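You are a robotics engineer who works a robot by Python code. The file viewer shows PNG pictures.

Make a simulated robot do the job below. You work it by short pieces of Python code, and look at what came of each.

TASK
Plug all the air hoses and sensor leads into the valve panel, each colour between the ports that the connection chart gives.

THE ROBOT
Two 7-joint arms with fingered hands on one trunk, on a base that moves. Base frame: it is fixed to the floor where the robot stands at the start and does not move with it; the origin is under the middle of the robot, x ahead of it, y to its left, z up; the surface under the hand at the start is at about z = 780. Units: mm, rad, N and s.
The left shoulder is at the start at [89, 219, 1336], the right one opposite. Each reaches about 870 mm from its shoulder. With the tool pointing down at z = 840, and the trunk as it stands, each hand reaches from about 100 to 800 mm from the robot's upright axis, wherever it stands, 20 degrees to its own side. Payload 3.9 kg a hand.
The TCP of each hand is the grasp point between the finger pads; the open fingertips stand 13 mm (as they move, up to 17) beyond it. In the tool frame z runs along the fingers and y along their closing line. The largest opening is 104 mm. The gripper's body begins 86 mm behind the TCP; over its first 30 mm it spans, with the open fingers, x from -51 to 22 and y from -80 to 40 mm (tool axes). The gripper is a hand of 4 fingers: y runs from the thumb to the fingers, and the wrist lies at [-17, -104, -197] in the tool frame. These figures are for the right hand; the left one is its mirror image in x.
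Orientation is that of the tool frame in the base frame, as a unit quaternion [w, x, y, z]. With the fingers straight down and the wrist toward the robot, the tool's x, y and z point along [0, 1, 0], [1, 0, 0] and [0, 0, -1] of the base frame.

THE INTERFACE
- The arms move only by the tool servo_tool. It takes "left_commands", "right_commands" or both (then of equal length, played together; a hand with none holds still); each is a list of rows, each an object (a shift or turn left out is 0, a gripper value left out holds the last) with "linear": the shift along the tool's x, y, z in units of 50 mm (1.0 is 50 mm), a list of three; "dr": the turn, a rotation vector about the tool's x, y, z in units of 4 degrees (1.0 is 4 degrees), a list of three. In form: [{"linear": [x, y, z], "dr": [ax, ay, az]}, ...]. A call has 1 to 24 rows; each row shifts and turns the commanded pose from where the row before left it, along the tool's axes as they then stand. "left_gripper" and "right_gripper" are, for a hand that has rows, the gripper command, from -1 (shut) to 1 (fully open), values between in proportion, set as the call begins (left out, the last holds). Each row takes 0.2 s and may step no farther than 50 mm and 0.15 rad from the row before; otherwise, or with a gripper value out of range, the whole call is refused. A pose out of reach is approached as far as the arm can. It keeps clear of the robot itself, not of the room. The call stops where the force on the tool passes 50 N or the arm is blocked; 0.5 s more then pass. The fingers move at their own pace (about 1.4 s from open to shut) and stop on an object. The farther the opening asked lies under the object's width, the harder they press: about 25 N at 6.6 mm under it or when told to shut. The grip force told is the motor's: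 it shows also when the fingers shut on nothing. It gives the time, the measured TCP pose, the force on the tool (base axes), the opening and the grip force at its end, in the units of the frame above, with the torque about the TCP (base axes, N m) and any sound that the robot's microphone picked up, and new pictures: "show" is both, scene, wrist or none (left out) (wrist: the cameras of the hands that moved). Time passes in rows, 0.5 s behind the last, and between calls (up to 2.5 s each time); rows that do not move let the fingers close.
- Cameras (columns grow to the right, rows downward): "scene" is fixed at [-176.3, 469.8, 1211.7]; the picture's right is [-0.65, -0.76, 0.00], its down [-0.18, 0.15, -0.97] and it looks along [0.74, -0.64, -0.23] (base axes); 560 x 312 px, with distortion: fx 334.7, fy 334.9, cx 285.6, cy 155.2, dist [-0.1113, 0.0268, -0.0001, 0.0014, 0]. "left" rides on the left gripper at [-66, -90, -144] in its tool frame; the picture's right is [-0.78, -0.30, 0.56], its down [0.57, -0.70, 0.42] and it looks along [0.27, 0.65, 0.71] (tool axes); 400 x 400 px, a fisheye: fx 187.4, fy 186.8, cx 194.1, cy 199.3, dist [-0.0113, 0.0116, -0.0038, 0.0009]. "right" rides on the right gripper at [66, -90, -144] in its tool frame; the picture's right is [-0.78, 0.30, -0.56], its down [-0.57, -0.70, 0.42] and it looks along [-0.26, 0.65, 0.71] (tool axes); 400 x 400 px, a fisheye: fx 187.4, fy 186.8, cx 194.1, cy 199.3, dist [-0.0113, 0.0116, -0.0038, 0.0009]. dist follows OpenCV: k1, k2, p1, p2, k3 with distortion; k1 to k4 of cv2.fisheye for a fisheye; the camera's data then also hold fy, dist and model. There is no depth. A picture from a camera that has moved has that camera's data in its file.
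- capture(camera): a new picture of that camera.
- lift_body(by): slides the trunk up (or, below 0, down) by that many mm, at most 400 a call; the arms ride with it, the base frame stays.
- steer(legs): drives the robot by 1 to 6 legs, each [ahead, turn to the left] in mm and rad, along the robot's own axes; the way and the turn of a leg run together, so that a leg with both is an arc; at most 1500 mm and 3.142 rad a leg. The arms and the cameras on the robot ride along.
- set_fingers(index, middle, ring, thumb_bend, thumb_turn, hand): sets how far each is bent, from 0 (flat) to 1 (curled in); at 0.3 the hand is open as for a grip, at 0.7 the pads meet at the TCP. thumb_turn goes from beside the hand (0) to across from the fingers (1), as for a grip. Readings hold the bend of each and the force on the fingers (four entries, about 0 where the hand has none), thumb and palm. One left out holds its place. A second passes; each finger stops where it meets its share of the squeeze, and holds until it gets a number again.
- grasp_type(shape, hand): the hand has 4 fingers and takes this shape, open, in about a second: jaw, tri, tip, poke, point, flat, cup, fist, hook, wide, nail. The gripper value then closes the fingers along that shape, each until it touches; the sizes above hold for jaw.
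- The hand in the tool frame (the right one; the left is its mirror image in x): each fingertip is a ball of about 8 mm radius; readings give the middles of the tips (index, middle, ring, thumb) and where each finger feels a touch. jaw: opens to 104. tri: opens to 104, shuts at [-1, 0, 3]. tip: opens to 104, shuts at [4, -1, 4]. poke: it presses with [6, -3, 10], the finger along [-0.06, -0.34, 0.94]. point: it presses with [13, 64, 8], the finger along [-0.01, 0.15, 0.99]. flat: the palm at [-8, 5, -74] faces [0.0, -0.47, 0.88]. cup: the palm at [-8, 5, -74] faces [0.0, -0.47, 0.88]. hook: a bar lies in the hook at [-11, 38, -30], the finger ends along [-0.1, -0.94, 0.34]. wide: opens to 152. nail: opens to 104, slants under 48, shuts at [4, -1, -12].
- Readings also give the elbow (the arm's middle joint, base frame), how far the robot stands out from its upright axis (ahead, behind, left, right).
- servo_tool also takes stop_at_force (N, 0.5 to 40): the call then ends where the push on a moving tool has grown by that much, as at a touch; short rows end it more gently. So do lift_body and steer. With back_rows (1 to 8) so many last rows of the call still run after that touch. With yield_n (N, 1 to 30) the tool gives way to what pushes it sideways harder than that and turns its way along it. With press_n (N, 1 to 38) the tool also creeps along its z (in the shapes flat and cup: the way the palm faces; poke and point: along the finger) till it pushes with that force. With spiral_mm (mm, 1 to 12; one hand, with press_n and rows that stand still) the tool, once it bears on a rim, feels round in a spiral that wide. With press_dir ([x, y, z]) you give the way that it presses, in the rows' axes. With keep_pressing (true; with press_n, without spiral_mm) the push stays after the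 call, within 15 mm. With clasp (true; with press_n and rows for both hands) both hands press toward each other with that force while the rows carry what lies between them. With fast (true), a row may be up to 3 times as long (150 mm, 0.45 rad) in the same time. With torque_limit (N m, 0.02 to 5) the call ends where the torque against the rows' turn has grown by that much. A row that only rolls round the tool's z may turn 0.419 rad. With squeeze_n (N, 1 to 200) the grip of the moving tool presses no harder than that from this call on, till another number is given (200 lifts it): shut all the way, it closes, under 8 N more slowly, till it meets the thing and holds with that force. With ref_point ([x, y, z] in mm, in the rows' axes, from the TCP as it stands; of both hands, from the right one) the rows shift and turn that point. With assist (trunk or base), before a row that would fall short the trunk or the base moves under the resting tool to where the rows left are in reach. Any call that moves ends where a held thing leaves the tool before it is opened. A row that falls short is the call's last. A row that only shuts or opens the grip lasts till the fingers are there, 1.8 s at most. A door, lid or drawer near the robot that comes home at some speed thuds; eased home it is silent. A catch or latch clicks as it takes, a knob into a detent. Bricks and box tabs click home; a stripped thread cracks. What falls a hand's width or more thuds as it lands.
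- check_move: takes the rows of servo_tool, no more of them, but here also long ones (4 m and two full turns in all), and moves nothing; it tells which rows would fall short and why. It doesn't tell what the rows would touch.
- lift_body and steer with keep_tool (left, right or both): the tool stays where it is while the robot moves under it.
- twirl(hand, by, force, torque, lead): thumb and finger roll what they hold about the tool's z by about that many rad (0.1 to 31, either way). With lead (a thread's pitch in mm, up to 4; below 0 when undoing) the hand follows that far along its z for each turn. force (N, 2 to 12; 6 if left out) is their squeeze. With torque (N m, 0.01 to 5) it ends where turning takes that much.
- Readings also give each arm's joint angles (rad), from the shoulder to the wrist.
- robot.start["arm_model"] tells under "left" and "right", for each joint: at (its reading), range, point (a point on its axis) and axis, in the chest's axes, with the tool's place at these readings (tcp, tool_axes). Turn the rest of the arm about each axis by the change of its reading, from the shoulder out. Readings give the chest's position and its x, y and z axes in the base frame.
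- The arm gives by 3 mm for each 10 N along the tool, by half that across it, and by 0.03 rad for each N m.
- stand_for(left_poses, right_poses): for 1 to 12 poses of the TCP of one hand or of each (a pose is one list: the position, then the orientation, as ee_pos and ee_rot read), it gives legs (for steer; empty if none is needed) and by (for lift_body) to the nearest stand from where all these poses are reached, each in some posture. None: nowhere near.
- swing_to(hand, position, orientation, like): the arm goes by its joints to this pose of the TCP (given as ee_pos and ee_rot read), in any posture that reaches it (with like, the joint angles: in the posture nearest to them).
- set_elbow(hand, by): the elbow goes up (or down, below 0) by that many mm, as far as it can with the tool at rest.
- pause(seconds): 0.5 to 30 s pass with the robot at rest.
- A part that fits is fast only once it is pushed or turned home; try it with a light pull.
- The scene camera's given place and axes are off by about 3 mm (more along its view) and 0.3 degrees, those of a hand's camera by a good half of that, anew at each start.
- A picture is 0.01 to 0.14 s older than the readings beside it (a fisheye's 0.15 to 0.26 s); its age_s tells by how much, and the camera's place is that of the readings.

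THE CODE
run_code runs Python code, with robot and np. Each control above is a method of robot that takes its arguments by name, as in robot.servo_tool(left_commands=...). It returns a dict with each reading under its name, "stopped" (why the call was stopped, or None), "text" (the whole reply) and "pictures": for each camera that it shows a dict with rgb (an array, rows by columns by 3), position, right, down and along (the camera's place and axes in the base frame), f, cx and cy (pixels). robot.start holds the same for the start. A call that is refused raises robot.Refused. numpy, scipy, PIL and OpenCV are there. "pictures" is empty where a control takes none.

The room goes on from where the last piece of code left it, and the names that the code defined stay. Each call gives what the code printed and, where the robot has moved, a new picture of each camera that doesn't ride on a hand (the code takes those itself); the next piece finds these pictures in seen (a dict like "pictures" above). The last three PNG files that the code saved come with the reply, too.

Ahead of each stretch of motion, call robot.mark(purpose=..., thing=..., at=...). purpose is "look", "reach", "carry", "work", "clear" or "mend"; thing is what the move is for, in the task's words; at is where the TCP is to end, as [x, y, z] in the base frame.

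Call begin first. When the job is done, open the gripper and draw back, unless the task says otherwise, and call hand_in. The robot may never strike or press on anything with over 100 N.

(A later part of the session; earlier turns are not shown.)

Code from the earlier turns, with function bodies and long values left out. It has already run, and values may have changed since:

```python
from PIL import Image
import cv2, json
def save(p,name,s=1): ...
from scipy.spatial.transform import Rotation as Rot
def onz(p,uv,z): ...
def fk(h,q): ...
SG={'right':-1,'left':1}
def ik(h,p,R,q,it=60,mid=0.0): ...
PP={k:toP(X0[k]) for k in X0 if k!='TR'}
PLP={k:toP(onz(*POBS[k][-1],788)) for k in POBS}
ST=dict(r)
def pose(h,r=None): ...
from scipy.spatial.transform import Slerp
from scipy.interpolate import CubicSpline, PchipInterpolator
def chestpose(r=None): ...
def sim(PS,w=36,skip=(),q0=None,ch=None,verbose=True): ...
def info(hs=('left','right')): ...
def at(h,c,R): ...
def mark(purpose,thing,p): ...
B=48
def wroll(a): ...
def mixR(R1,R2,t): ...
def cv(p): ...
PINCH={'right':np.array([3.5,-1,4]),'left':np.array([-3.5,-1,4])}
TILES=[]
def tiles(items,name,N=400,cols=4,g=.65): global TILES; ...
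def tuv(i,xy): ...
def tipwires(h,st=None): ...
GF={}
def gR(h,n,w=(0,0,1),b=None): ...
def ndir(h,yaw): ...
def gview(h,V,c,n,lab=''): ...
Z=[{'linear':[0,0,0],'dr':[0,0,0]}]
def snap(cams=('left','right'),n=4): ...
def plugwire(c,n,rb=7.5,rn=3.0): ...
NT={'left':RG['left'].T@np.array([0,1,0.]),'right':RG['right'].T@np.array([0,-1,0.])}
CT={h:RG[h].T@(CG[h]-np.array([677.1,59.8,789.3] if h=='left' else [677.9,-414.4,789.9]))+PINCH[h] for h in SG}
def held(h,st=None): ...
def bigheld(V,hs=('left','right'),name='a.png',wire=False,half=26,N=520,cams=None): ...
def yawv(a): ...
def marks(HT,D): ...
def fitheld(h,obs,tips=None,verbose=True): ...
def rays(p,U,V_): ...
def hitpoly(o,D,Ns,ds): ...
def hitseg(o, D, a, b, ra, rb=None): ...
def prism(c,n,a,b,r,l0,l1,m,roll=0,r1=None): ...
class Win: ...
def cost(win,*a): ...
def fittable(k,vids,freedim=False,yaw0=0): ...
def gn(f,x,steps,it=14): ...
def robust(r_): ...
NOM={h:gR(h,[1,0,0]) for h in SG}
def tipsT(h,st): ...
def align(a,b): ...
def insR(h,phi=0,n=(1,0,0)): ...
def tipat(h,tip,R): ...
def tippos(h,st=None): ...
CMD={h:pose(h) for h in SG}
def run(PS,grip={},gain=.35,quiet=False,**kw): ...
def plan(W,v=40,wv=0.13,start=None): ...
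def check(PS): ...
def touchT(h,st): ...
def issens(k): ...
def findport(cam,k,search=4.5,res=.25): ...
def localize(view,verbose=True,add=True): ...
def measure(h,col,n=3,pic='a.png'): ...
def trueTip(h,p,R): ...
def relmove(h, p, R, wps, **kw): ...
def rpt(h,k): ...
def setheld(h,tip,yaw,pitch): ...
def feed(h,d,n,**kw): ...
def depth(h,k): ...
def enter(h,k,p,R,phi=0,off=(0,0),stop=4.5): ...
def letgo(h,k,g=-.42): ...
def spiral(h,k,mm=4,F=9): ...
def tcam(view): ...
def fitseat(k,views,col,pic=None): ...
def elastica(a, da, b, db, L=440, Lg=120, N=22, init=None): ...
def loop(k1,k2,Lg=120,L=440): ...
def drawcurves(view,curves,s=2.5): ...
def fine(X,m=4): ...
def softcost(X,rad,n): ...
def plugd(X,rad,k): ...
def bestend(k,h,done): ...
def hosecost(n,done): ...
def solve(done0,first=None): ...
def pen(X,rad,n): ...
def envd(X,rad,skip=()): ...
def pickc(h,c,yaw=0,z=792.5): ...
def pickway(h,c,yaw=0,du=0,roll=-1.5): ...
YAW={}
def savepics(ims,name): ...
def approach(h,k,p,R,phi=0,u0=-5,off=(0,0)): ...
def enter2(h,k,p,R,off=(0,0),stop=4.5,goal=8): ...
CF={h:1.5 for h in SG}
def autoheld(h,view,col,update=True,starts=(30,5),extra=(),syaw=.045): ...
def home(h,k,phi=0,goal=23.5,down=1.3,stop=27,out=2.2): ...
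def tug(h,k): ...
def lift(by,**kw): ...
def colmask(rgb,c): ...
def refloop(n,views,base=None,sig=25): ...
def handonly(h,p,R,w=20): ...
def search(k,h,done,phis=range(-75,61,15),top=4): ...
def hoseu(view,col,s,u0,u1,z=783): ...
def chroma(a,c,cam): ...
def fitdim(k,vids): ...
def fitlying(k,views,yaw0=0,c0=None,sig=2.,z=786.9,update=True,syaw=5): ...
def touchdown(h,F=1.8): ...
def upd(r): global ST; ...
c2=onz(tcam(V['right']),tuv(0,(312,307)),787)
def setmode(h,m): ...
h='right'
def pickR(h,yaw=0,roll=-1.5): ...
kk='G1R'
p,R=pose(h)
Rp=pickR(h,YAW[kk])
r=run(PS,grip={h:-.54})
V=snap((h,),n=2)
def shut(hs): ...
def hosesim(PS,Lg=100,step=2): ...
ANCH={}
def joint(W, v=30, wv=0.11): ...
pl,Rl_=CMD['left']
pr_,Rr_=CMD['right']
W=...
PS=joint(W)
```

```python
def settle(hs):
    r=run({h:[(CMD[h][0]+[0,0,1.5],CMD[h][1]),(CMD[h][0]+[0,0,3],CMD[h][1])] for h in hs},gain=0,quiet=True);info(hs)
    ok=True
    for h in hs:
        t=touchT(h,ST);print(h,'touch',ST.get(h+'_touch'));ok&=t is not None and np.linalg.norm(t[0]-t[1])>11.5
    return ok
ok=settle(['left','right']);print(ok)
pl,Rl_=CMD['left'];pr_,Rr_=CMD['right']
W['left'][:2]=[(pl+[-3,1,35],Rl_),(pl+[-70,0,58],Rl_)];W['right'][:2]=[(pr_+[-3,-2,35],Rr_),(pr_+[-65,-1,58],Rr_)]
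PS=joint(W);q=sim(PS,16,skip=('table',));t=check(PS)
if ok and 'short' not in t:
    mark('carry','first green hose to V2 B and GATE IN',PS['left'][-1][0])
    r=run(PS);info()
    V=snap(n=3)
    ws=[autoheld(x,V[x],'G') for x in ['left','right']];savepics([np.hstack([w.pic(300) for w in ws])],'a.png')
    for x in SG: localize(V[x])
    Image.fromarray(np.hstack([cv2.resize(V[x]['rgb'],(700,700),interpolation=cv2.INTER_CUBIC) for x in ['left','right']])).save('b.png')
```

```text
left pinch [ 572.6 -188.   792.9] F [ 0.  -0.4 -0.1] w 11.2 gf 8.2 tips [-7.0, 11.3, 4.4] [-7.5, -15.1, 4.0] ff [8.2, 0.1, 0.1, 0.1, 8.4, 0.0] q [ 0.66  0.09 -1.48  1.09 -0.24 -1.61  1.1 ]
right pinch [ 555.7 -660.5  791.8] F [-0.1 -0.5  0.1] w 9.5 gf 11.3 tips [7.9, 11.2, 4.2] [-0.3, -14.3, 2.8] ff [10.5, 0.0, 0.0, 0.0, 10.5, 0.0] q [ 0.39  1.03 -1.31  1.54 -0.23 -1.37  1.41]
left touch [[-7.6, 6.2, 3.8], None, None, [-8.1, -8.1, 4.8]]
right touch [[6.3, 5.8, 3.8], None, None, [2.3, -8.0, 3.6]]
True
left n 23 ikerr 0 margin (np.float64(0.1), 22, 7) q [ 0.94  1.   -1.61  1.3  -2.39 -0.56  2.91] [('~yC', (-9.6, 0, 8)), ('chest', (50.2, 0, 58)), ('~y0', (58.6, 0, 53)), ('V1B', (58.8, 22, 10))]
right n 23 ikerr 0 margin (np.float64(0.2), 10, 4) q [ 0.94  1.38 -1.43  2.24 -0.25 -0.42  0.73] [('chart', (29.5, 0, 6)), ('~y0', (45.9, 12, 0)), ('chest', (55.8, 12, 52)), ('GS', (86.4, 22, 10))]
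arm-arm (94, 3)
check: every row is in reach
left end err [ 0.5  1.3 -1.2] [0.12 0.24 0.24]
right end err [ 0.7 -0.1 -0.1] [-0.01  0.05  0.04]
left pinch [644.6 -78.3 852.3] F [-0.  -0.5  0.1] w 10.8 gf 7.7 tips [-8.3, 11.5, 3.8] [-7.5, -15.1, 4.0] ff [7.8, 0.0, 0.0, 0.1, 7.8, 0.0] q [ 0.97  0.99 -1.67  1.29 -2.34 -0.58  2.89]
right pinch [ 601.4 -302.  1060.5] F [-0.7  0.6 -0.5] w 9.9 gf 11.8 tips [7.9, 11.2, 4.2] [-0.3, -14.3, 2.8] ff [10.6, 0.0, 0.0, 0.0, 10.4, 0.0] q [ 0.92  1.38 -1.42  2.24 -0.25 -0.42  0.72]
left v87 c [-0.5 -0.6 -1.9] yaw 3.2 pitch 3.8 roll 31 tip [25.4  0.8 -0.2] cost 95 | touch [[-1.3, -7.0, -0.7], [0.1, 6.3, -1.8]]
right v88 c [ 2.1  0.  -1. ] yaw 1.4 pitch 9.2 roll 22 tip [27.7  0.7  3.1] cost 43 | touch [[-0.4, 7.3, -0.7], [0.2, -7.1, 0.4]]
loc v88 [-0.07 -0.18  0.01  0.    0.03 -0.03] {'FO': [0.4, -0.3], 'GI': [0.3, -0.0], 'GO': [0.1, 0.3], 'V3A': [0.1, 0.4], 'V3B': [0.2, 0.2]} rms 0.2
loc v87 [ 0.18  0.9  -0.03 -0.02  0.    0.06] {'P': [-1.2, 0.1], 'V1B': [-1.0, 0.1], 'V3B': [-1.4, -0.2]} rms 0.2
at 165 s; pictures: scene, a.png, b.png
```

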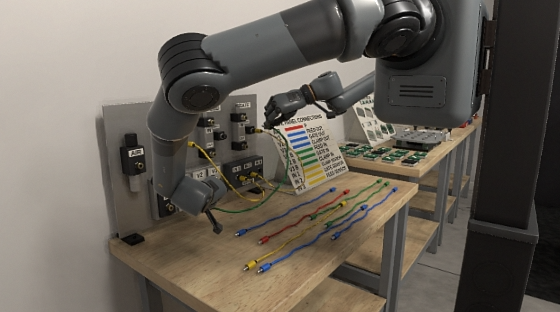

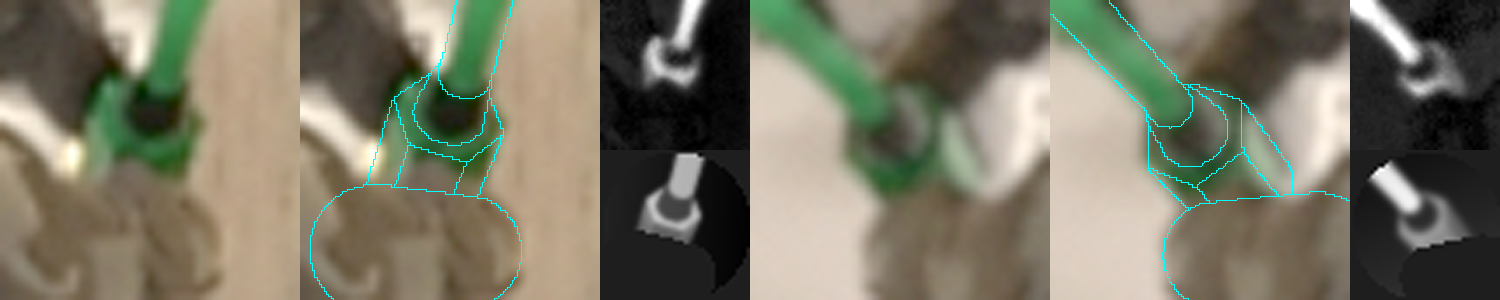

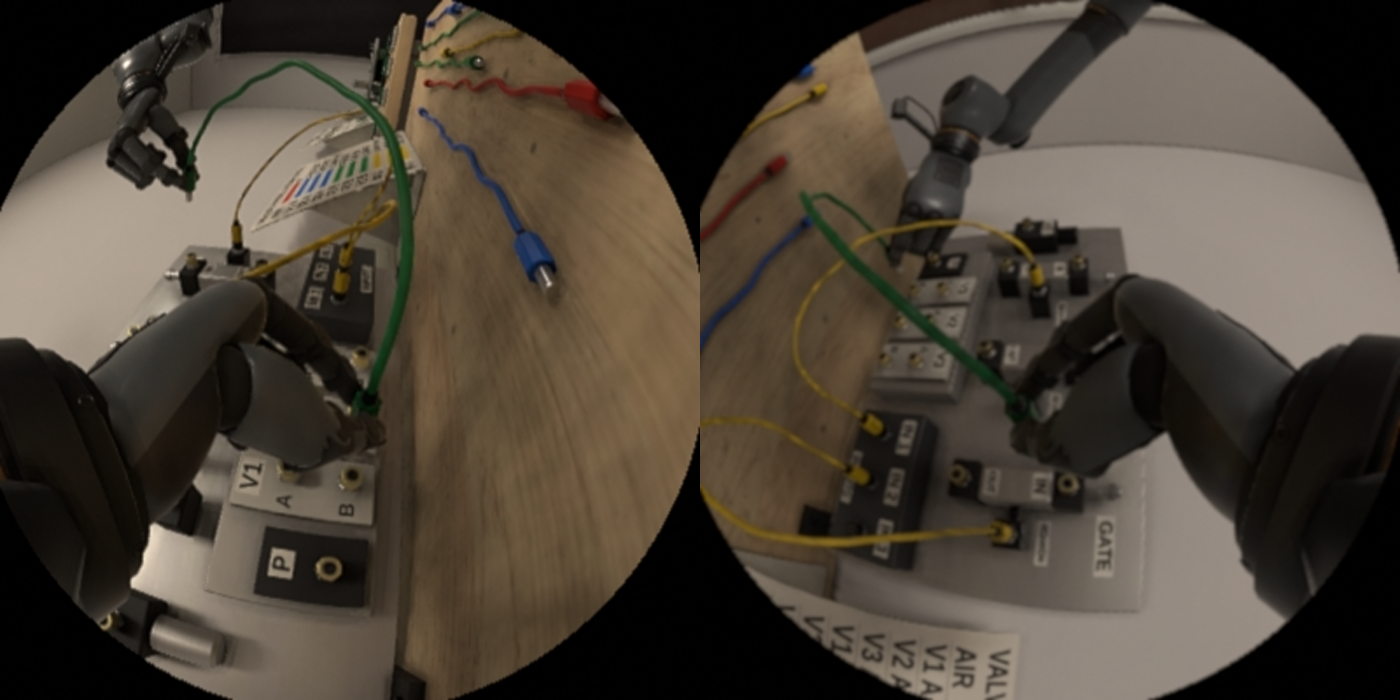

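```python
def sideview(h,view,V,half=35):
    p,R=V[h].get('true',V[h]['tool']);c,n=p+R@CT[h],R@NT[h]
    return (tcam(view),c+5*n,half,plugwire(c,n,7,3.8)[2:4],h+' from the side')
VS=V
tiles([sideview('right',V['left'],V),sideview('left',V['right'],V)],'b.png',N=450);TS=list(TILES)
h='left';k='V2B';phi=20
p,R=V[h]['true']
PS=relmove(h,p,R,[tipat(h,PP[k]+[-20,14,1],insR(h,phi)),tipat(h,PP[k]+[-8,0,0],insR(h,phi))],v=18)
q=sim(PS,14,skip=('table',));t=check(PS)
if 'short' not in t:
    mark('work','plug the green hose into V2 B',tipat(h,PP[k]+[14,0,0],insR(h,phi))[0])
    r=run(PS);info([h])
    v,p,R,w=measure(h,'G');t,n=trueTip(h,p,R);print('tip',(t-PP[k]).round(1),n.round(3))
```

```text
left n 5 ikerr 2 margin (np.float64(0.0), 2, 7) q [ 1.16  0.75 -1.9   1.06 -2.24 -0.66  3.  ] [('~yC', (7.3, 2, 44)), ('V2B', (23.0, 4, 10)), ('V2A', (26.5, 4, 36)), ('mani', (37.5, 4, 10))]
arm-arm (197, 4)
check: every row is in reach
left end err [1.7 1.6 0. ] [ 0.11  0.22 -0.13]
left pinch [ 681.  -127.4  847.4] F [ 0.2 -1.1 -0.3] w 10.7 gf 7.9 tips [-8.3, 11.5, 3.8] [-7.5, -15.1, 4.0] ff [7.8, 0.0, 0.1, 0.0, 7.8, 0.1] q [ 1.16  0.76 -1.9   1.07 -2.24 -0.66  3.01]
left v89 c [ 0.2 -0.7 -3.5] yaw 0.5 pitch 3.9 roll 29 tip [26.2 -0.5 -1.7] cost 67 | touch [[-0.8, -7.5, -0.6], [-1.3, 6.1, -2.9]]
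loc v89 [-0.12  0.44  1.95 -0.09 -0.01  0.02] {'FI': [-1.0, -2.4], 'P': [-0.4, -1.9], 'V1A': [-0.5, -2.1], 'V1B': [-0.3, -1.6]} rms 0.4
tip [-6.3 -1.6  1.7] [ 0.999 -0.049  0.016]
at 166 s; pictures: scene, b.png, a.png
```

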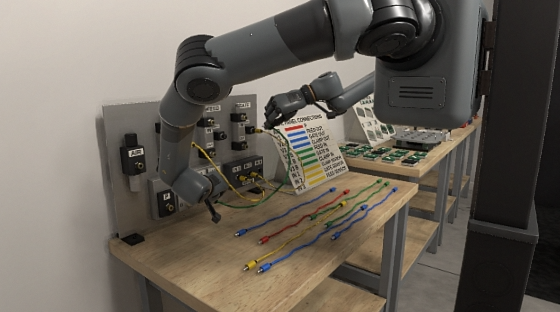

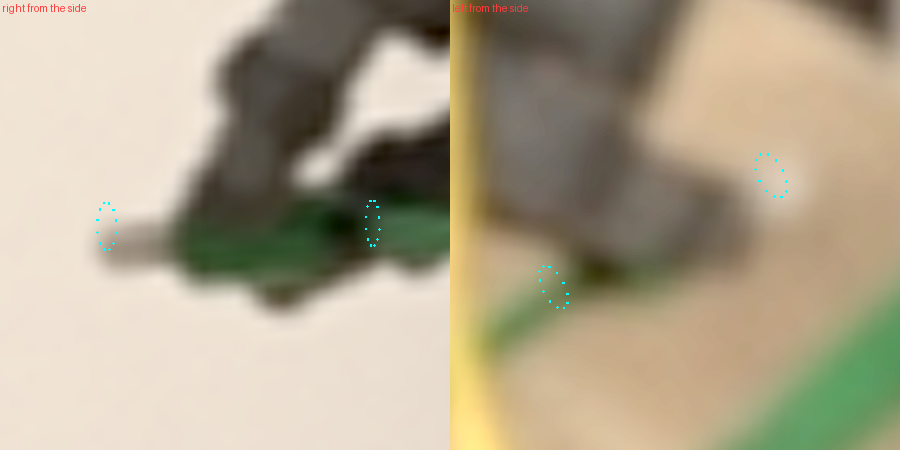

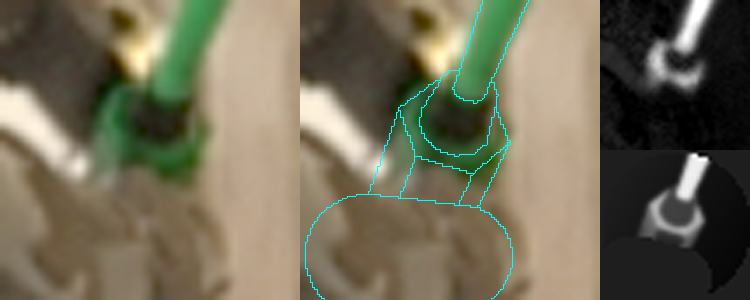

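```python
setheld(h,[26,0,-1.2],1.5,3.8)
ok=enter2(h,k,p,R);print(ok)
if ok: ok=home(h,k,phi,goal=22,stop=20);print('snap',ok)
if ok: ok=tug(h,k);print('held',ok)
V=snap((h,),n=2);localize(V[h])
tiles([(tcam(V[h]),PP[k]-[10,0,0],40,plugwire(PP[k]-[12,0,0],[1,0,0])[:2],'')],'c.png',N=400)
```

```text
>> stopped in row 8 (left hand): the force on the tool changed by as much as was asked; the commanded pose now lies on the row's line, as far along as the tool got
left tip-port (reading) [-0.2 -1.4 -3.7] n [ 0.999 -0.034  0.009] F [-2.6  0.1 -0.3] T [-0.02  0.02  0.02] gf 8.6 ff [8.4, 0.0, 0.0, 0.0, 8.7, 0.1] touch [[-7.9, 6.1, 3.8], None, None, [-9.3, -9.2, 4.9]]
False
loc v90 [-0.74 -0.96  0.38  0.05 -0.01  0.01] {'P': [0.9, -0.5], 'V1A': [1.2, -0.9], 'V1B': [1.4, 0.2]} rms 0.7
at 168 s; pictures: scene, c.png
```

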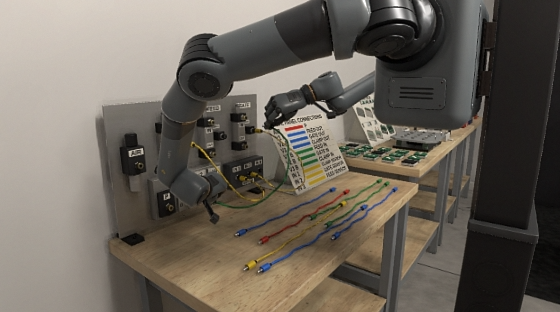

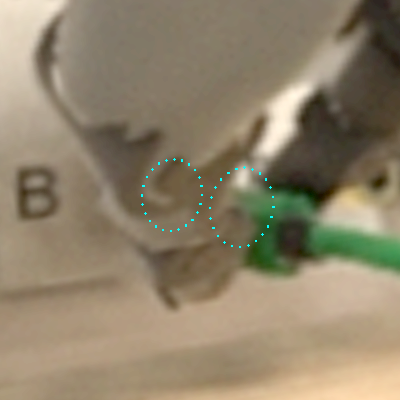

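```python
def nullcurve(h,p,R,q0,steps=14):
    ch=chestpose();pc,Rc=ch[1].T@(p-ch[0]),ch[1].T@R
    for sgn in (1,-1):
        q=np.array(q0,float);prev=None;o=[]
        for i in range(steps):
            pp,RR,P,Ax=fk(h,q);J=np.vstack([np.cross(Ax,pp-P).T/300,Ax.T]);nv=np.linalg.svd(J)[2][-1]
            nv=nv*sgn*np.sign(nv[6]) if prev is None else nv*np.sign(nv@prev);prev=nv
            q,e,mg,P=ik(h,pc,Rc,q+.25*nv,it=20)
            if e>2 or mg<=0: break
            o.append((int(P[3][2]+ch[0][2]),round(mg,2),q.round(1).tolist()))
        print(sgn,*o[::2],sep='\n   ')
print(ST['left_elbow'],ST['left_joint angles'])
nullcurve(h,*pose(h),np.clip(ST['left_joint angles'],-2.98,2.98))
ch=chestpose()
for ph in [20,10,0]:
    pp,RR=tipat(h,PP[k]+[5,0,0],insR(h,ph));q,e,mg,P=ik(h,ch[1].T@(pp-ch[0]),ch[1].T@RR,ST['left_joint angles']);print(ph,q.round(2),round(e,1))
```

```text
[348.0, 195.3, 1230.9] [1.222, 0.705, -2.037, 1.007, -2.11, -0.723, 2.995]
1
-1
   (1237, np.float64(0.04), [1.3, 0.7, -2.2, 1.0, -2.0, -0.8, 3.0])
   (1251, np.float64(0.05), [1.4, 0.5, -2.5, 1.0, -1.6, -0.9, 2.9])
20 [ 1.23  0.71 -2.03  1.02 -2.09 -0.69  2.99] 0.0
10 [ 1.31  0.73 -2.06  1.12 -2.08 -0.5   2.91] 0.0
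0 [ 1.38  0.72 -2.07  1.19 -2.06 -0.3   2.83] 0.0
at 168 s; pictures: none, as the robot has not moved
```

```python
phi=8
p,R=V[h]['true'];t,n=trueTip(h,p,R)
mark('mend','line the green plug up with V2 B',tipat(h,PP[k]+[-5,0,0],insR(h,phi))[0])
PS=relmove(h,p,R,[tipat(h,t+[-4,0,0],R),tipat(h,PP[k]+[-5,0,0],insR(h,phi))],v=5,wv=.07);r=run(PS,gain=0);info([h])
v,p,R,w=measure(h,'G');t,n=trueTip(h,p,R);print('tip',(t-PP[k]).round(1),n.round(3))
```

```text
left end err [ 1.2 -1.2  1.8] [-0.02 -0.02 -0.26]
left pinch [ 684.2 -127.6  849.3] F [-0.9 -0.3 -0.7] w 10.7 gf 8.0 tips [-8.3, 11.5, 3.8] [-9.0, -15.2, 4.0] ff [8.4, 0.1, 0.0, 0.0, 8.3, 0.1] q [ 1.32  0.76 -2.05  1.18 -2.06 -0.46  2.86]
left v91 c [-0.8 -0.6 -5.8] yaw 2.8 pitch 2.1 roll -26 tip [25.1  0.7 -4.9] cost 73 | touch [[-0.7, -7.6, -0.6], [-1.1, 7.8, -3.3]]
loc v91 [-0.18  1.51  0.91 -0.1  -0.01  0.06] {'P': [-1.7, -0.3], 'V1A': [-1.9, -1.3], 'V1B': [-1.2, -0.8]} rms 0.7
tip [-4.4  1.3 -1.3] [ 0.999  0.015 -0.033]
at 170 s; pictures: scene, a.png
```

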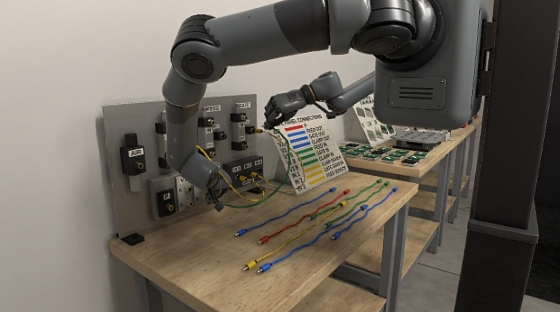

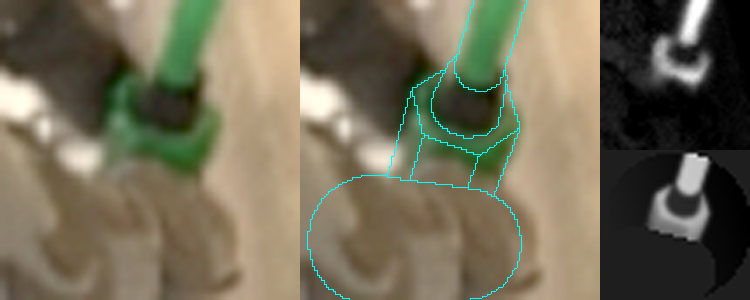

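```python
mark('work','plug the green hose into V2 B',tipat(h,PP[k]+[14,0,0],insR(h,phi))[0])
ok=enter2(h,k,p,R,off=(.3,-.3),goal=12,stop=6);print(ok)
V=snap((h,),n=2);localize(V[h])
tiles([(tcam(V[h]),PP[k]-[10,0,0],40,plugwire(PP[k]-[12,0,0],[1,0,0])[:2]+[np.array([PP[k]-[70,0,0],PP[k]-[25,0,0]])],'')],'c.png',N=400)
```

```text
>> stopped in row 8 (left hand): the force on the tool changed by as much as was asked; the commanded pose now lies on the row's line, as far along as the tool got
left tip-port (reading) [ 4.  -0.3 -1.1] n [ 0.999  0.018 -0.031] F [-0.3 -1.1  0.7] T [ 0.02  0.03 -0.02] gf 8.4 ff [8.8, 0.1, 0.1, 0.1, 7.7, 0.0] touch [[-8.3, 5.8, 4.1], None, None, [-9.5, -9.1, 4.7]]
False
loc v92 [-0.31 -1.25  0.2  -0.    0.   -0.  ] {'P': [1.3, -0.1], 'V1A': [1.3, -0.4], 'V1B': [1.4, 0.1]} rms 0.3
at 172 s; pictures: scene, c.png
```

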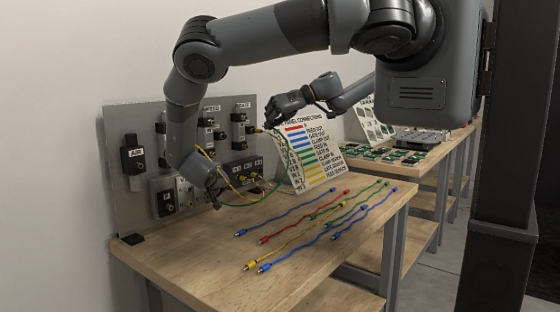

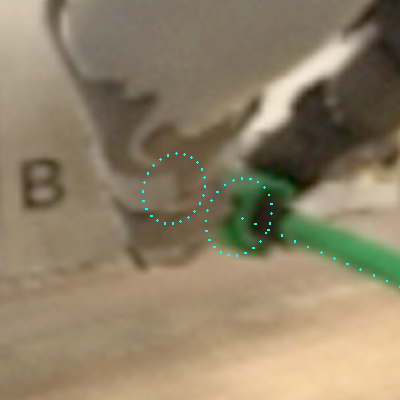

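```python
r=feed(h,[12,0,-1.2],6,stop_at_force=11);rpt(h,k)
V=snap((h,),n=2);localize(V[h])
tiles([(tcam(V[h]),PP[k]-[10,0,0],40,plugwire(PP[k]-[12,0,0],[1,0,0])[:2]+[np.array([PP[k]-[70,0,0],PP[k]-[25,0,0]])],'')],'c.png',N=400)
```

```text
>> stopped in row 6 (left hand): the force on the tool changed by as much as was asked; the commanded pose now lies on the row's line, as far along as the tool got
left tip-port (reading) [ 7.2 -0.8 -1.7] n [ 0.999  0.018 -0.042] F [-2.8  1.3 -0.6] T [0.01 0.05 0.01] gf 8.6 ff [8.6, 0.0, 0.0, 0.0, 9.0, 0.0] touch [[-9.7, 5.8, 3.7], None, None, [-11.5, -9.1, 4.6]]
loc v93 [-0.76 -0.56  0.22 -0.03  0.01  0.04] {'P': [0.3, 0.1], 'V1A': [0.7, -0.5], 'V1B': [1.0, 0.3]} rms 0.5
at 174 s; pictures: scene, c.png
```

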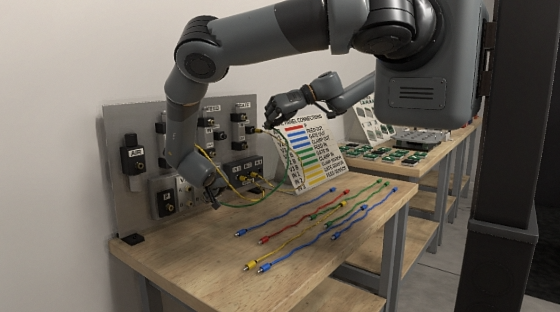

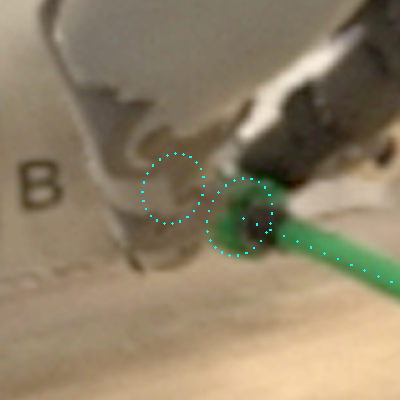

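```python
setmode(h,'grip');setheld(h,[28,0,.5],0,0);p,R=V[h]['true'];ch=chestpose()
for ph in [12,5,0,-5]:
    pp,RR=tipat(h,PP[k]+[12,0,0],insR(h,ph));q,e,mg,P=ik(h,ch[1].T@(pp-ch[0]),ch[1].T@RR,ST['left_joint angles']);X,rad=handonly(h,pp,RR)
    print(ph,q.round(2),round(e,1),'turn',np.degrees(Rot.from_matrix(RR@R.T).as_rotvec()).round(1),{kk:round(float(vv.min())) for kk,vv in envd(X,rad,(k,)).items() if vv.min()<15})
```

```text
12 [ 1.12  0.75 -1.87  1.09 -1.92 -0.56  2.74] 0.0 turn [-11.4  -2.5   9.2] {'V2A': 10, '~yC': 11}
5 [ 1.13  0.77 -1.85  1.15 -1.88 -0.43  2.6 ] 0.0 turn [-4.4 -3.   9. ] {'V2A': 10, '~yC': -2}
0 [ 1.13  0.78 -1.81  1.18 -1.84 -0.33  2.48] 0.0 turn [ 0.6 -3.4  8.9] {'V2A': 11, '~yC': -12}
-5 [ 1.08  0.79 -1.72  1.21 -1.8  -0.21  2.31] 0.0 turn [ 5.6 -3.8  8.7] {'V2A': 12, '~yC': -22}
at 174 s; pictures: none, as the robot has not moved
```

```python
import inspect
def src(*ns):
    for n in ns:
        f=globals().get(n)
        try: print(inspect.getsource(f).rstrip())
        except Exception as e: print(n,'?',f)
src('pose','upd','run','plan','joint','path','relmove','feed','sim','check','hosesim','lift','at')
```

```text
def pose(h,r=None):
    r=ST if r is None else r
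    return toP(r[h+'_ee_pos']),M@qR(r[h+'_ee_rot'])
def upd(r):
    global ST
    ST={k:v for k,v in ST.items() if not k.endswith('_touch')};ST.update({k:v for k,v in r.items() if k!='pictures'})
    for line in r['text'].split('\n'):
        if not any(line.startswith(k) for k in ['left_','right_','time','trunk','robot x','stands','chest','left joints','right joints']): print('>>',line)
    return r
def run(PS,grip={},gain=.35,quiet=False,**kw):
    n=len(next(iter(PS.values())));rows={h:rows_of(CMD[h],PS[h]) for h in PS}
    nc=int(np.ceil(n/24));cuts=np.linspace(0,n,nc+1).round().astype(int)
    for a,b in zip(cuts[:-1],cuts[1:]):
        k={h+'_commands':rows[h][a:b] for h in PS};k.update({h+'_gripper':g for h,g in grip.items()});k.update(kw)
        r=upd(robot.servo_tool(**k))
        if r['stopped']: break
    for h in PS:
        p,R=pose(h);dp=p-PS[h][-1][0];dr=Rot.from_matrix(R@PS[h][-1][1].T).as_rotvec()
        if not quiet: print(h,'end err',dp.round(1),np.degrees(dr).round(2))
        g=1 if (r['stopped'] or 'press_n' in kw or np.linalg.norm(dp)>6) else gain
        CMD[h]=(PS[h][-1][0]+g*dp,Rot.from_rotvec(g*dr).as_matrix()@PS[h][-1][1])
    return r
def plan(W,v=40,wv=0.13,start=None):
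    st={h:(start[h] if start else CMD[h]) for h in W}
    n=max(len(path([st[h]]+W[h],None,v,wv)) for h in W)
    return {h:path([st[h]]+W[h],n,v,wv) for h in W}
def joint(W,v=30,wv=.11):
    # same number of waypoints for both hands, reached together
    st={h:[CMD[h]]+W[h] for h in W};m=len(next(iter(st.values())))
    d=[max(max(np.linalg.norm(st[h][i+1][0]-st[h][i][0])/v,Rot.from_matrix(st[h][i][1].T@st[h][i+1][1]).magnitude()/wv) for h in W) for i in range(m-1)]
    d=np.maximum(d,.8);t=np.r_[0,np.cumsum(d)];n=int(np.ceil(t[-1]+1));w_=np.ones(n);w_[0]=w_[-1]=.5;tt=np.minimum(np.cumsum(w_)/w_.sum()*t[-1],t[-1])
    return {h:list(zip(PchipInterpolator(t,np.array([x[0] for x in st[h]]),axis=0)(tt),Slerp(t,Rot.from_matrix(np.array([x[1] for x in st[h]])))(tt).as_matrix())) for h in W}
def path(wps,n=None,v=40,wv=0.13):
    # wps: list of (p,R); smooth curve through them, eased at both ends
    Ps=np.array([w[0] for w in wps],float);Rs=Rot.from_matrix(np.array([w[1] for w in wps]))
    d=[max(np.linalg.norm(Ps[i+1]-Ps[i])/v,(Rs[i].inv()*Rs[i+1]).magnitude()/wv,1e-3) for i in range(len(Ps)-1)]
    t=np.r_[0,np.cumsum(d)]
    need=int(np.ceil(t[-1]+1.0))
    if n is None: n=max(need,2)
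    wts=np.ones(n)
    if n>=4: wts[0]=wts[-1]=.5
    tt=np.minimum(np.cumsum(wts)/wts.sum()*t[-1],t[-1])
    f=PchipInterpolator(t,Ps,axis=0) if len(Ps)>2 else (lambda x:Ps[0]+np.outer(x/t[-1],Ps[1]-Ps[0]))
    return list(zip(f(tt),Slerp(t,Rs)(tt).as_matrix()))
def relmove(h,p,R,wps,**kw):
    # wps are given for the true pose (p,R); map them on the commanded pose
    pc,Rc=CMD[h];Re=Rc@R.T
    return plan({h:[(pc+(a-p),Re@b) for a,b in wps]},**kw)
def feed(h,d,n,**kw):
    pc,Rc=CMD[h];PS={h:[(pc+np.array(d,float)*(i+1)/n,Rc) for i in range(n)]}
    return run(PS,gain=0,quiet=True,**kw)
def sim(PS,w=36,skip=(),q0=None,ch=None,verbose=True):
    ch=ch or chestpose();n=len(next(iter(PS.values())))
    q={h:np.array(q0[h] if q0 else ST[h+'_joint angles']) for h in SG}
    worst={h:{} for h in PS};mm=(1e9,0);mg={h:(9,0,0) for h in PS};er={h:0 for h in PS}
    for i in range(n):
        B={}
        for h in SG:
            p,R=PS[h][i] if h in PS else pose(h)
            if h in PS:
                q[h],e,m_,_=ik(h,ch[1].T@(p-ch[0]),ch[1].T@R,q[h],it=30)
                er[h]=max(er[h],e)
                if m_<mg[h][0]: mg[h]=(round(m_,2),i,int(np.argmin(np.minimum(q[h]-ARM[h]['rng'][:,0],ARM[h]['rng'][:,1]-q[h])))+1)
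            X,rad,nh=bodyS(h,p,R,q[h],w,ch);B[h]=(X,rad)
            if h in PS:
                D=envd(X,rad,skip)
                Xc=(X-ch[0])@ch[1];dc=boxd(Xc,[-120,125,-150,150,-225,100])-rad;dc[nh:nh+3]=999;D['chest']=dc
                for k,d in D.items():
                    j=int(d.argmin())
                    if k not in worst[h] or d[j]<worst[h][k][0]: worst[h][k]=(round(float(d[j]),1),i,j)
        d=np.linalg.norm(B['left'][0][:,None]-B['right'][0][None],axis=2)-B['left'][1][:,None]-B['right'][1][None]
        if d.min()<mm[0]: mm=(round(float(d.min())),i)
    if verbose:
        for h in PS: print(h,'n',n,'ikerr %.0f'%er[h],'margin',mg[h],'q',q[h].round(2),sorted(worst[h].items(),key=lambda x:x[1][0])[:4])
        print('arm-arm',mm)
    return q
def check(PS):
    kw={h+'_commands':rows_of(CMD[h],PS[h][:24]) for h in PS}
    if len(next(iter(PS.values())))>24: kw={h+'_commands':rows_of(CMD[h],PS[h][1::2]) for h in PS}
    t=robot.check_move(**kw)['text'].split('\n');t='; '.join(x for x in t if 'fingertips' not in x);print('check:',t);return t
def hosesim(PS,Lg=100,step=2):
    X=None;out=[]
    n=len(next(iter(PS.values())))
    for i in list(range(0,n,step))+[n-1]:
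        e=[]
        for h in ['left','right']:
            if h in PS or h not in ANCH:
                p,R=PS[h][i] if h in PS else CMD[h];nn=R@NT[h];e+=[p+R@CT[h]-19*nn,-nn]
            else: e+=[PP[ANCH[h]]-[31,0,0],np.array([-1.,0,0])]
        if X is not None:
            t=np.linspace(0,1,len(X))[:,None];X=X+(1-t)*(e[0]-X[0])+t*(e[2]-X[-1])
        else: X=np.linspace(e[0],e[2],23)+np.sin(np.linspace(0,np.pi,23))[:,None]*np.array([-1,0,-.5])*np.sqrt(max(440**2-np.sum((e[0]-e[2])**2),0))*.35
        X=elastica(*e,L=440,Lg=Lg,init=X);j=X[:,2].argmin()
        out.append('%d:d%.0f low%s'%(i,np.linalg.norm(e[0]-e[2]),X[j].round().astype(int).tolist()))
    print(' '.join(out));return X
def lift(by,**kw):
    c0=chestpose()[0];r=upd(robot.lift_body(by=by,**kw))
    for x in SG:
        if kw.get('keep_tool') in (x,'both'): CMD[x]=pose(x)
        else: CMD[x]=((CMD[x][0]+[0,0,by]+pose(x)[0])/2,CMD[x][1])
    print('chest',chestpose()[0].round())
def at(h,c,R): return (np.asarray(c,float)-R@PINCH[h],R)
at 174 s; pictures: none, as the robot has not moved
```

```python
info();print(h,k,phi)
V=snap(('left','right','scene'),n=3)
p,R=localize(V['left']);localize(V['right'])
ims=[np.array(Image.fromarray(V[c]['rgb']).resize((800,800),Image.LANCZOS)) for c in ('left','right')]
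Image.fromarray(np.hstack(ims)).save('a.png');save(V['scene'],'b.png',2.5)
print('true pinch',p+R@PINCH['left']-PP['V2B'],'cmd',CMD['left'][0]-pose('left')[0])
print(np.round(tipwires('left'),1)-PP['V2B'])
print(ST['left_fingertips'],ST.get('left_touch'), [k_ for k_ in ST if 'left' in k_])
print(B,CF,NT,CT)
```

```text
left pinch [ 697.2 -128.5  851.9] F [-2.8  1.3 -0.6] w 10.7 gf 8.6 tips [-8.3, 11.5, 3.8] [-10.7, -15.9, 3.8] ff [8.6, 0.0, 0.0, 0.0, 9.0, 0.0] q [ 1.34  0.71 -2.08  1.12 -2.08 -0.47  2.93]
right pinch [ 599.4 -302.6 1060.7] F [-0.1  0.5 -0.1] w 9.9 gf 11.4 tips [7.9, 11.2, 4.2] [-0.3, -14.3, 2.8] ff [10.6, 0.0, 0.0, 0.0, 10.5, 0.0] q [ 0.92  1.38 -1.42  2.24 -0.24 -0.42  0.72]
left V2B 8
loc v94 [-0.75 -0.56  0.22 -0.03  0.01  0.04] {'P': [0.3, 0.2], 'V1A': [0.7, -0.5], 'V1B': [1.0, 0.3]} rms 0.5
loc v95 [ 0.87 -0.28  0.4   0.08 -0.15 -0.13] {'FO': [1.9, -2.3], 'GI': [0.8, -0.6], 'GO': [0.5, -1.1], 'V3A': [1.2, -1.5], 'V3B': [1.8, -3.2]} rms 0.5
true pinch [-16.7198929   -0.56825718   7.09468951] cmd [0. 0. 0.]
[[-18.92905463 -12.94362085   6.23082946]
 [-20.92905463  13.65637915  -0.66917054]]
[[-8.3, 11.5, 3.8], [11.6, -1.6, -57.1], [29.5, -4.2, -64.5], [-10.7, -15.9, 3.8]] [[-9.7, 5.8, 3.7], None, None, [-11.5, -9.1, 4.6]] ['left_ee_pos', 'left_ee_rot', 'left_force', 'left_ft_torque', 'left_grip_width', 'left_grip_force', 'left_shape', 'left_bend', 'left_finger forces', 'left_fingertips', 'left_joint angles', 'left_elbow', 'trunk travel left (down, up)', "left joints allow a turn about the tool's z of", 'stopped in row 4 (left hand)', 'left_mean force', 'stopped in row 6 (left hand)', 'stopped in row 9 (left hand)', 'stopped in row 5 (left hand)', 'stopped in row 8 (left hand)', 'left_touch']
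48 {'right': 1.5, 'left': 1.5} {'left': array([0.65220161, 0.15001373, 0.7430538 ]), 'right': array([-0.75299512,  0.20185083,  0.62630231])} {'right': array([ 3.29745421, -0.83660763,  5.92477856]), 'left': array([-2.23624446, -0.60531852,  4.85158327])}
at 174 s; pictures: a.png, b.png
```

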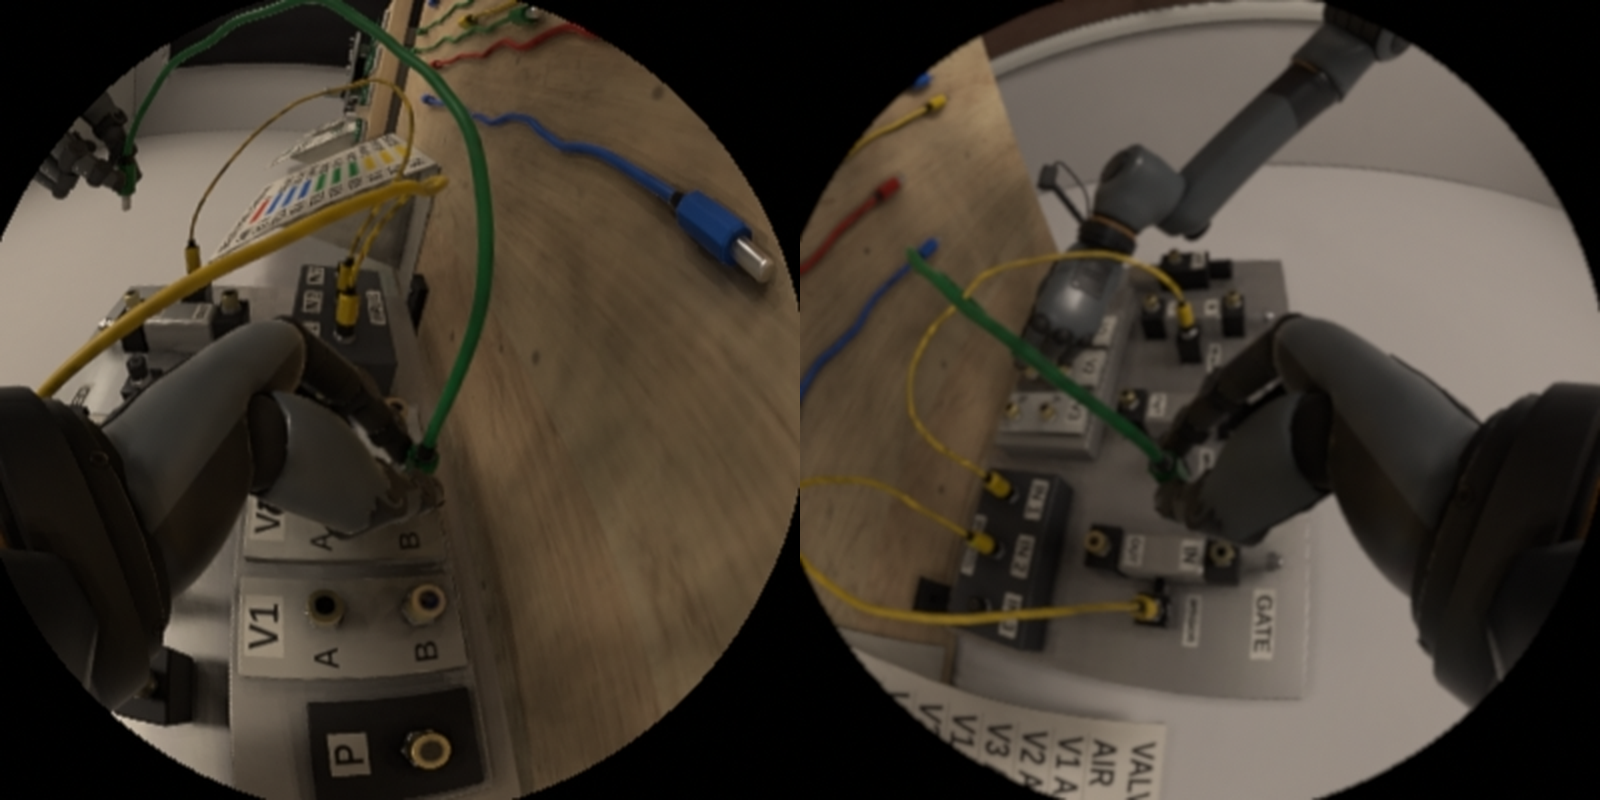

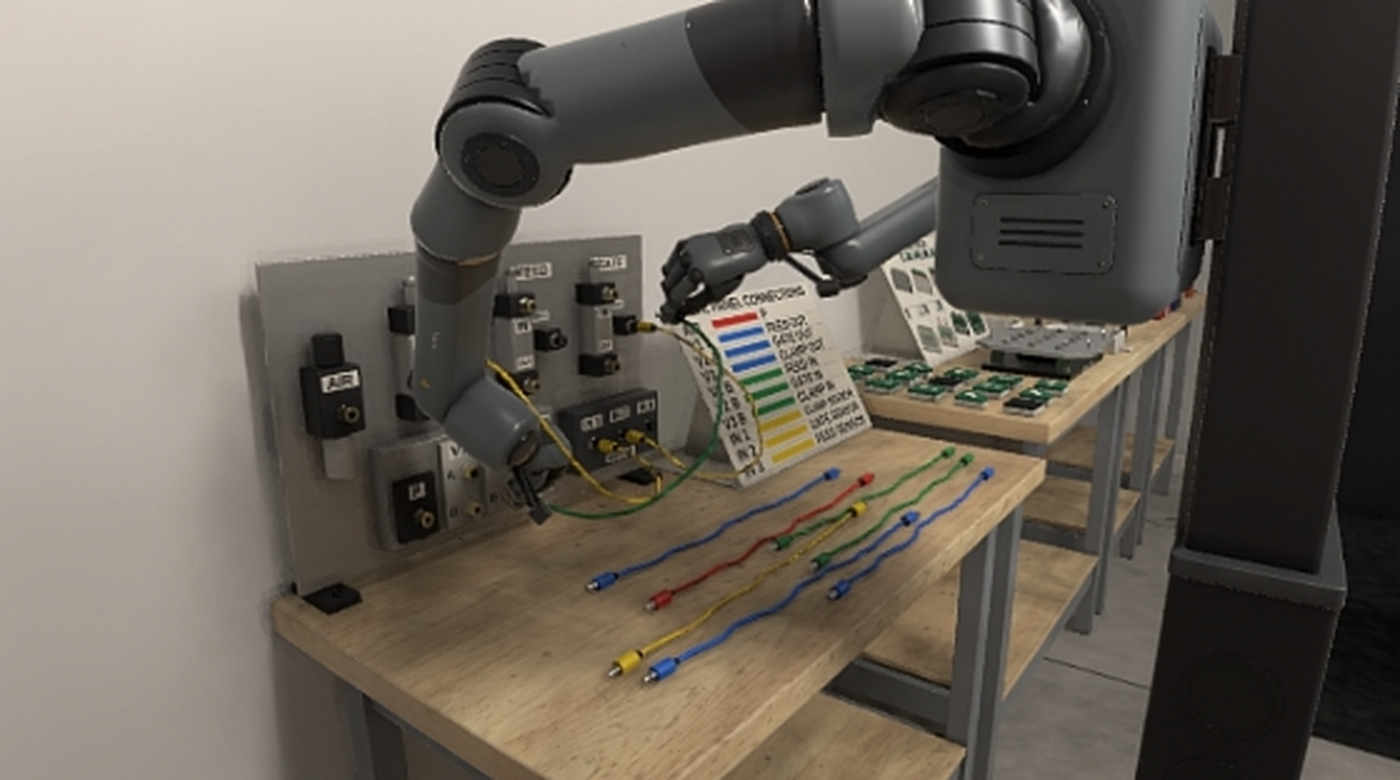

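```python
h='left';k='V2B';phi=10
tgt=at(h,PP[k]+[-19,0,-1],insR(h,phi))
PS=relmove(h,p,R,[tgt],v=8,wv=.06)
PS[h]=[CMD[h]]*2+PS[h]
print(len(PS[h]),(tgt[0]-p).round(1),np.degrees(Rot.from_matrix(tgt[1]@R.T).as_rotvec()).round(1))
sim(PS,w=26,skip=(k,));check(PS)
```

```text
7 [-2.6  1.5 -8.2] [-9.4 -2.6  9.1]
left n 7 ikerr 0 margin (np.float64(0.07), 0, 7) q [ 1.13  0.76 -1.88  1.12 -1.9  -0.53  2.69] [('~yC', (-1.0, 1, 49)), ('V2A', (11.1, 0, 34)), ('mani', (21.6, 1, 10)), ('V1B', (25.7, 1, 10))]
arm-arm (180, 1)
check: every row is in reach
at 174 s; pictures: scene
```

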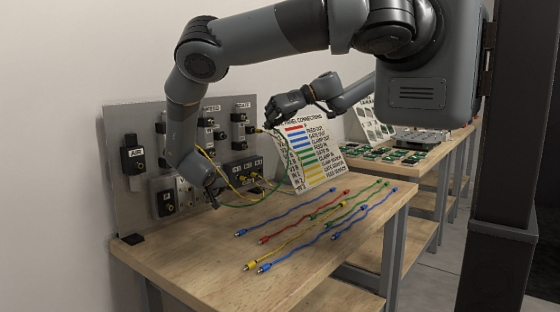

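```python
mark('mend','green air hose plug at V2 B: grip anew on its axis',tgt[0])
r=run(PS,grip={h:-.52},gain=.35);info([h]);print(ST['left_shape'],ST['left_bend'],ST['left_fingertips'])
V=snap(('left','right'),n=3);p,R=localize(V['left'])
print('true pinch',(p+R@PINCH['left']-PP['V2B']).round(1));print((np.array(tipwires('left'))-PP['V2B']).round(1))
ims=fitseat(k,[V['left']],'G')
tiles([(tcam(V['left']),PP[k]-[15,0,0],40,[],'left'),(tcam(V['right']),PP[k]-[15,0,0],50,[],'right')],'a.png',N=600,cols=2)
savepics(ims,'b.png')
```

```text
left end err [ 1.8  0.9 -0.4] [ 0.28 -0.2   0.17]
left pinch [ 696.7 -127.   843.4] F [ 0.4  0.4 -0.4] w 24.9 gf 0.0 tips [-8.7, 18.6, 3.4] [-0.9, -21.1, 2.6] ff [0.0, 0.0, 0.1, 0.1, 0.0, 0.0] q [ 1.12  0.76 -1.88  1.11 -1.89 -0.52  2.68]
tip [0.61, 0.93, 0.95, 0.61, 1.0] [[-8.7, 18.6, 3.4], [10.8, -3.2, -46.2], [30.2, -7.2, -54.4], [-0.9, -21.1, 2.6]]
loc v97 [ 0.75 -0.17  2.01  0.08 -0.03 -0.05] {'FI': [-0.2, -1.7], 'P': [1.0, -2.7], 'V1A': [0.1, -2.1], 'V1B': [0.1, -2.0], 'V3B': [-0.6, -1.7]} rms 0.7
true pinch [-15.7   1.3   0.4]
[[-16.8 -18.4   2.2]
 [-18.3  21.2  -6. ]]
V2B front face past port face -6.5 +-0.8 yaw 2.2 pitch -0.8 roll 42 [ 0.1 -0.3] cost 241
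at 176 s; pictures: scene, a.png, b.png
```

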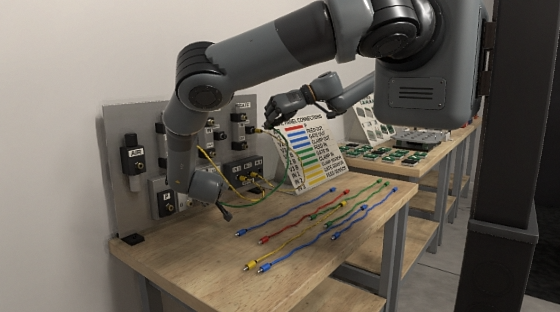

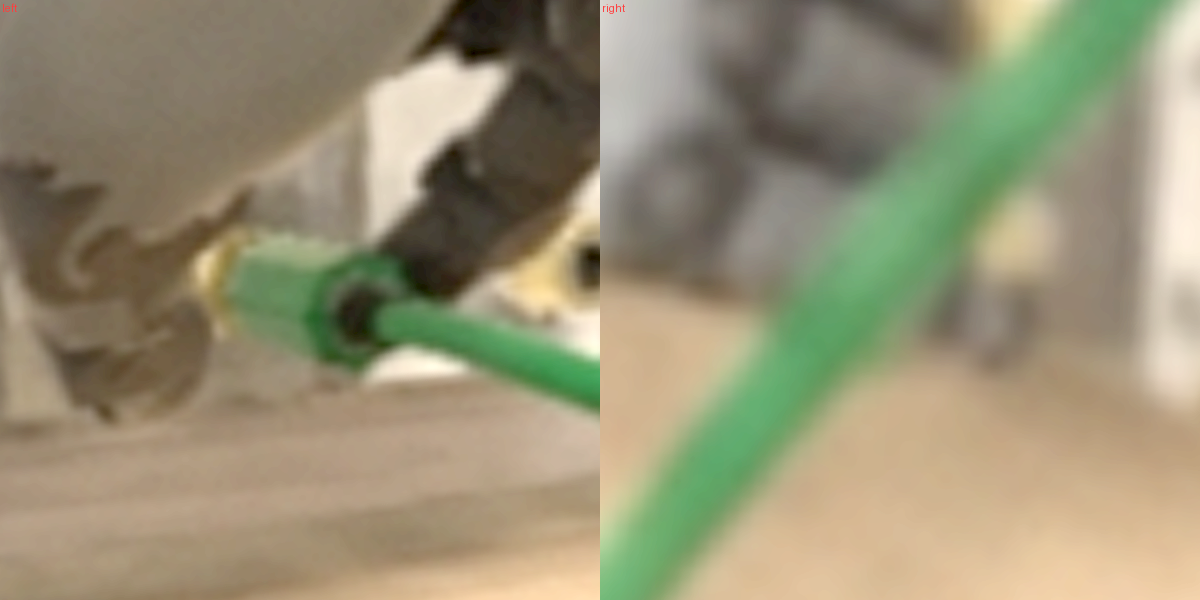

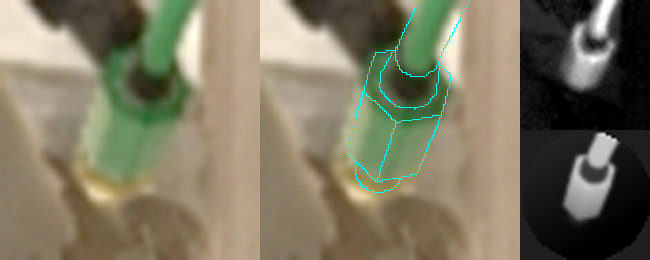

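```python
d=np.array([-20,0,-.7])-(p+R@PINCH[h]-PP[k]);print(d)
pc,Rc=CMD[h];run({h:[(pc+d,Rc)]},gain=0,quiet=True)
shut([h]);setheld(h,[28,0,0],0,0);rpt(h,k)
t=touchT(h,ST);p1,R1=pose(h);print('touch rel port',None if t is None else ((p1+t@R1.T)-PP[k]).round(1))
```

```text
[-4.324336   -1.27638328 -1.057034  ]
left pinch [ 693.2 -127.3  841.6] F [-1.9  2.6  0.4] w 8.9 gf 25.0 tips [-8.3, 9.8, 3.1] [2.2, -10.8, 2.9] ff [18.2, 0.0, 0.0, 0.0, 23.1, 0.0] q [ 1.11  0.76 -1.87  1.12 -1.88 -0.53  2.66]
left touch [[-5.1, 7.2, 1.9], None, None, [2.2, -5.9, 2.2]]
left tip-port (reading) [ 8.1  1.3 -3.2] n [1.    0.003 0.01 ] F [-1.9  2.6  0.4] T [-0.02  0.03  0.08] gf 25.0 ff [18.2, 0.0, 0.0, 0.0, 23.1, 0.0] touch [[-5.1, 7.2, 1.9], None, None, [2.2, -5.9, 2.2]]
touch rel port [[-20.8  -6.6  -0.2]
 [-17.9   8.1  -0.1]]
at 179 s; pictures: scene
```

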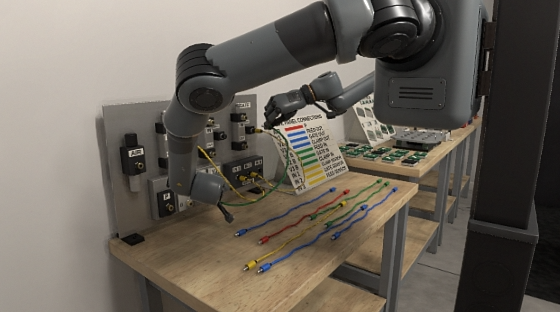

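```python
mark('work','green air hose plug into V2 B',at(h,PP[k]+[-14,0,0],insR(h,phi))[0])
ok=home(h,k,phi,down=.8);print('snap',ok)
if ok: print('held',tug(h,k))
```

```text
>> heard: snap
left tip-port (reading) [14.5  0.8 -3.8] n [ 1.    -0.005  0.004] F [-14.2   0.3  -0.5] T [0.04 0.04 0.01] gf 24.9 ff [25.1, 0.0, 0.0, 0.0, 25.4, 0.0] touch [[-5.5, 6.9, 1.8], None, None, [0.1, -5.3, 0.4]]
snap True
left tip-port (reading) [13.8  1.1 -2.2] n [1.    0.003 0.01 ] F [ 2.8 -0.7 -0.6] T [-0.01  0.02  0.01] gf 25.2 ff [22.4, 0.1, 0.0, 0.0, 22.7, 0.0] touch [[-5.4, 6.8, 2.0], None, None, [1.2, -5.9, 0.6]]
held True
at 182 s; pictures: scene
```

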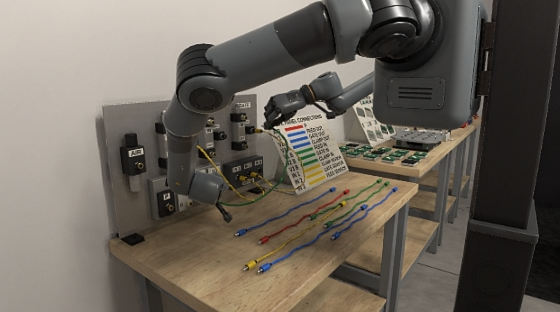

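```python
mark('clear','green air hose plug at V2 B',pose('left')[0])
letgo('left','V2B')
V=snap(('left','right','scene'),n=4);localize(V['left']);pr_,Rr_=localize(V['right'])
ims=fitseat('V2B',[V['left']],'G')
w=autoheld('right',V['right'],'G')
tiles([sideview('right',V['left'],V),sideview('right',V['scene'],V)],'a.png',N=500,cols=2)
savepics(ims+[w.pic(300)],'b.png')
```

```text
open 30.4
loc v99 [-0.4  -0.22  0.4  -0.06  0.   -0.01] {'FI': [-0.2, -1.3], 'P': [0.2, -0.4], 'V1A': [0.4, -0.6], 'V1B': [0.3, -0.1], 'V3B': [0.6, -0.1]} rms 0.5
loc v100 [ 0.34  0.16  1.25 -0.01 -0.13 -0.03] {'FO': [0.7, -2.3], 'GI': [-0.1, -1.7], 'GO': [-0.2, -1.8], 'V3A': [0.0, -1.3], 'V3B': [1.1, -2.8]} rms 0.5
V2B front face past port face 1.7 +-0.8 yaw -0.6 pitch -2.2 roll 13 [0.  0.5] cost 222
right v100 c [ 2.2 -0.2 -1.4] yaw 1.2 pitch 11.8 roll 24 tip [27.7  0.3  3.9] cost 61 | touch [[0.5, 6.9, -0.6], [0.7, -7.4, 0.4]]
at 183 s; pictures: scene, a.png, b.png
```

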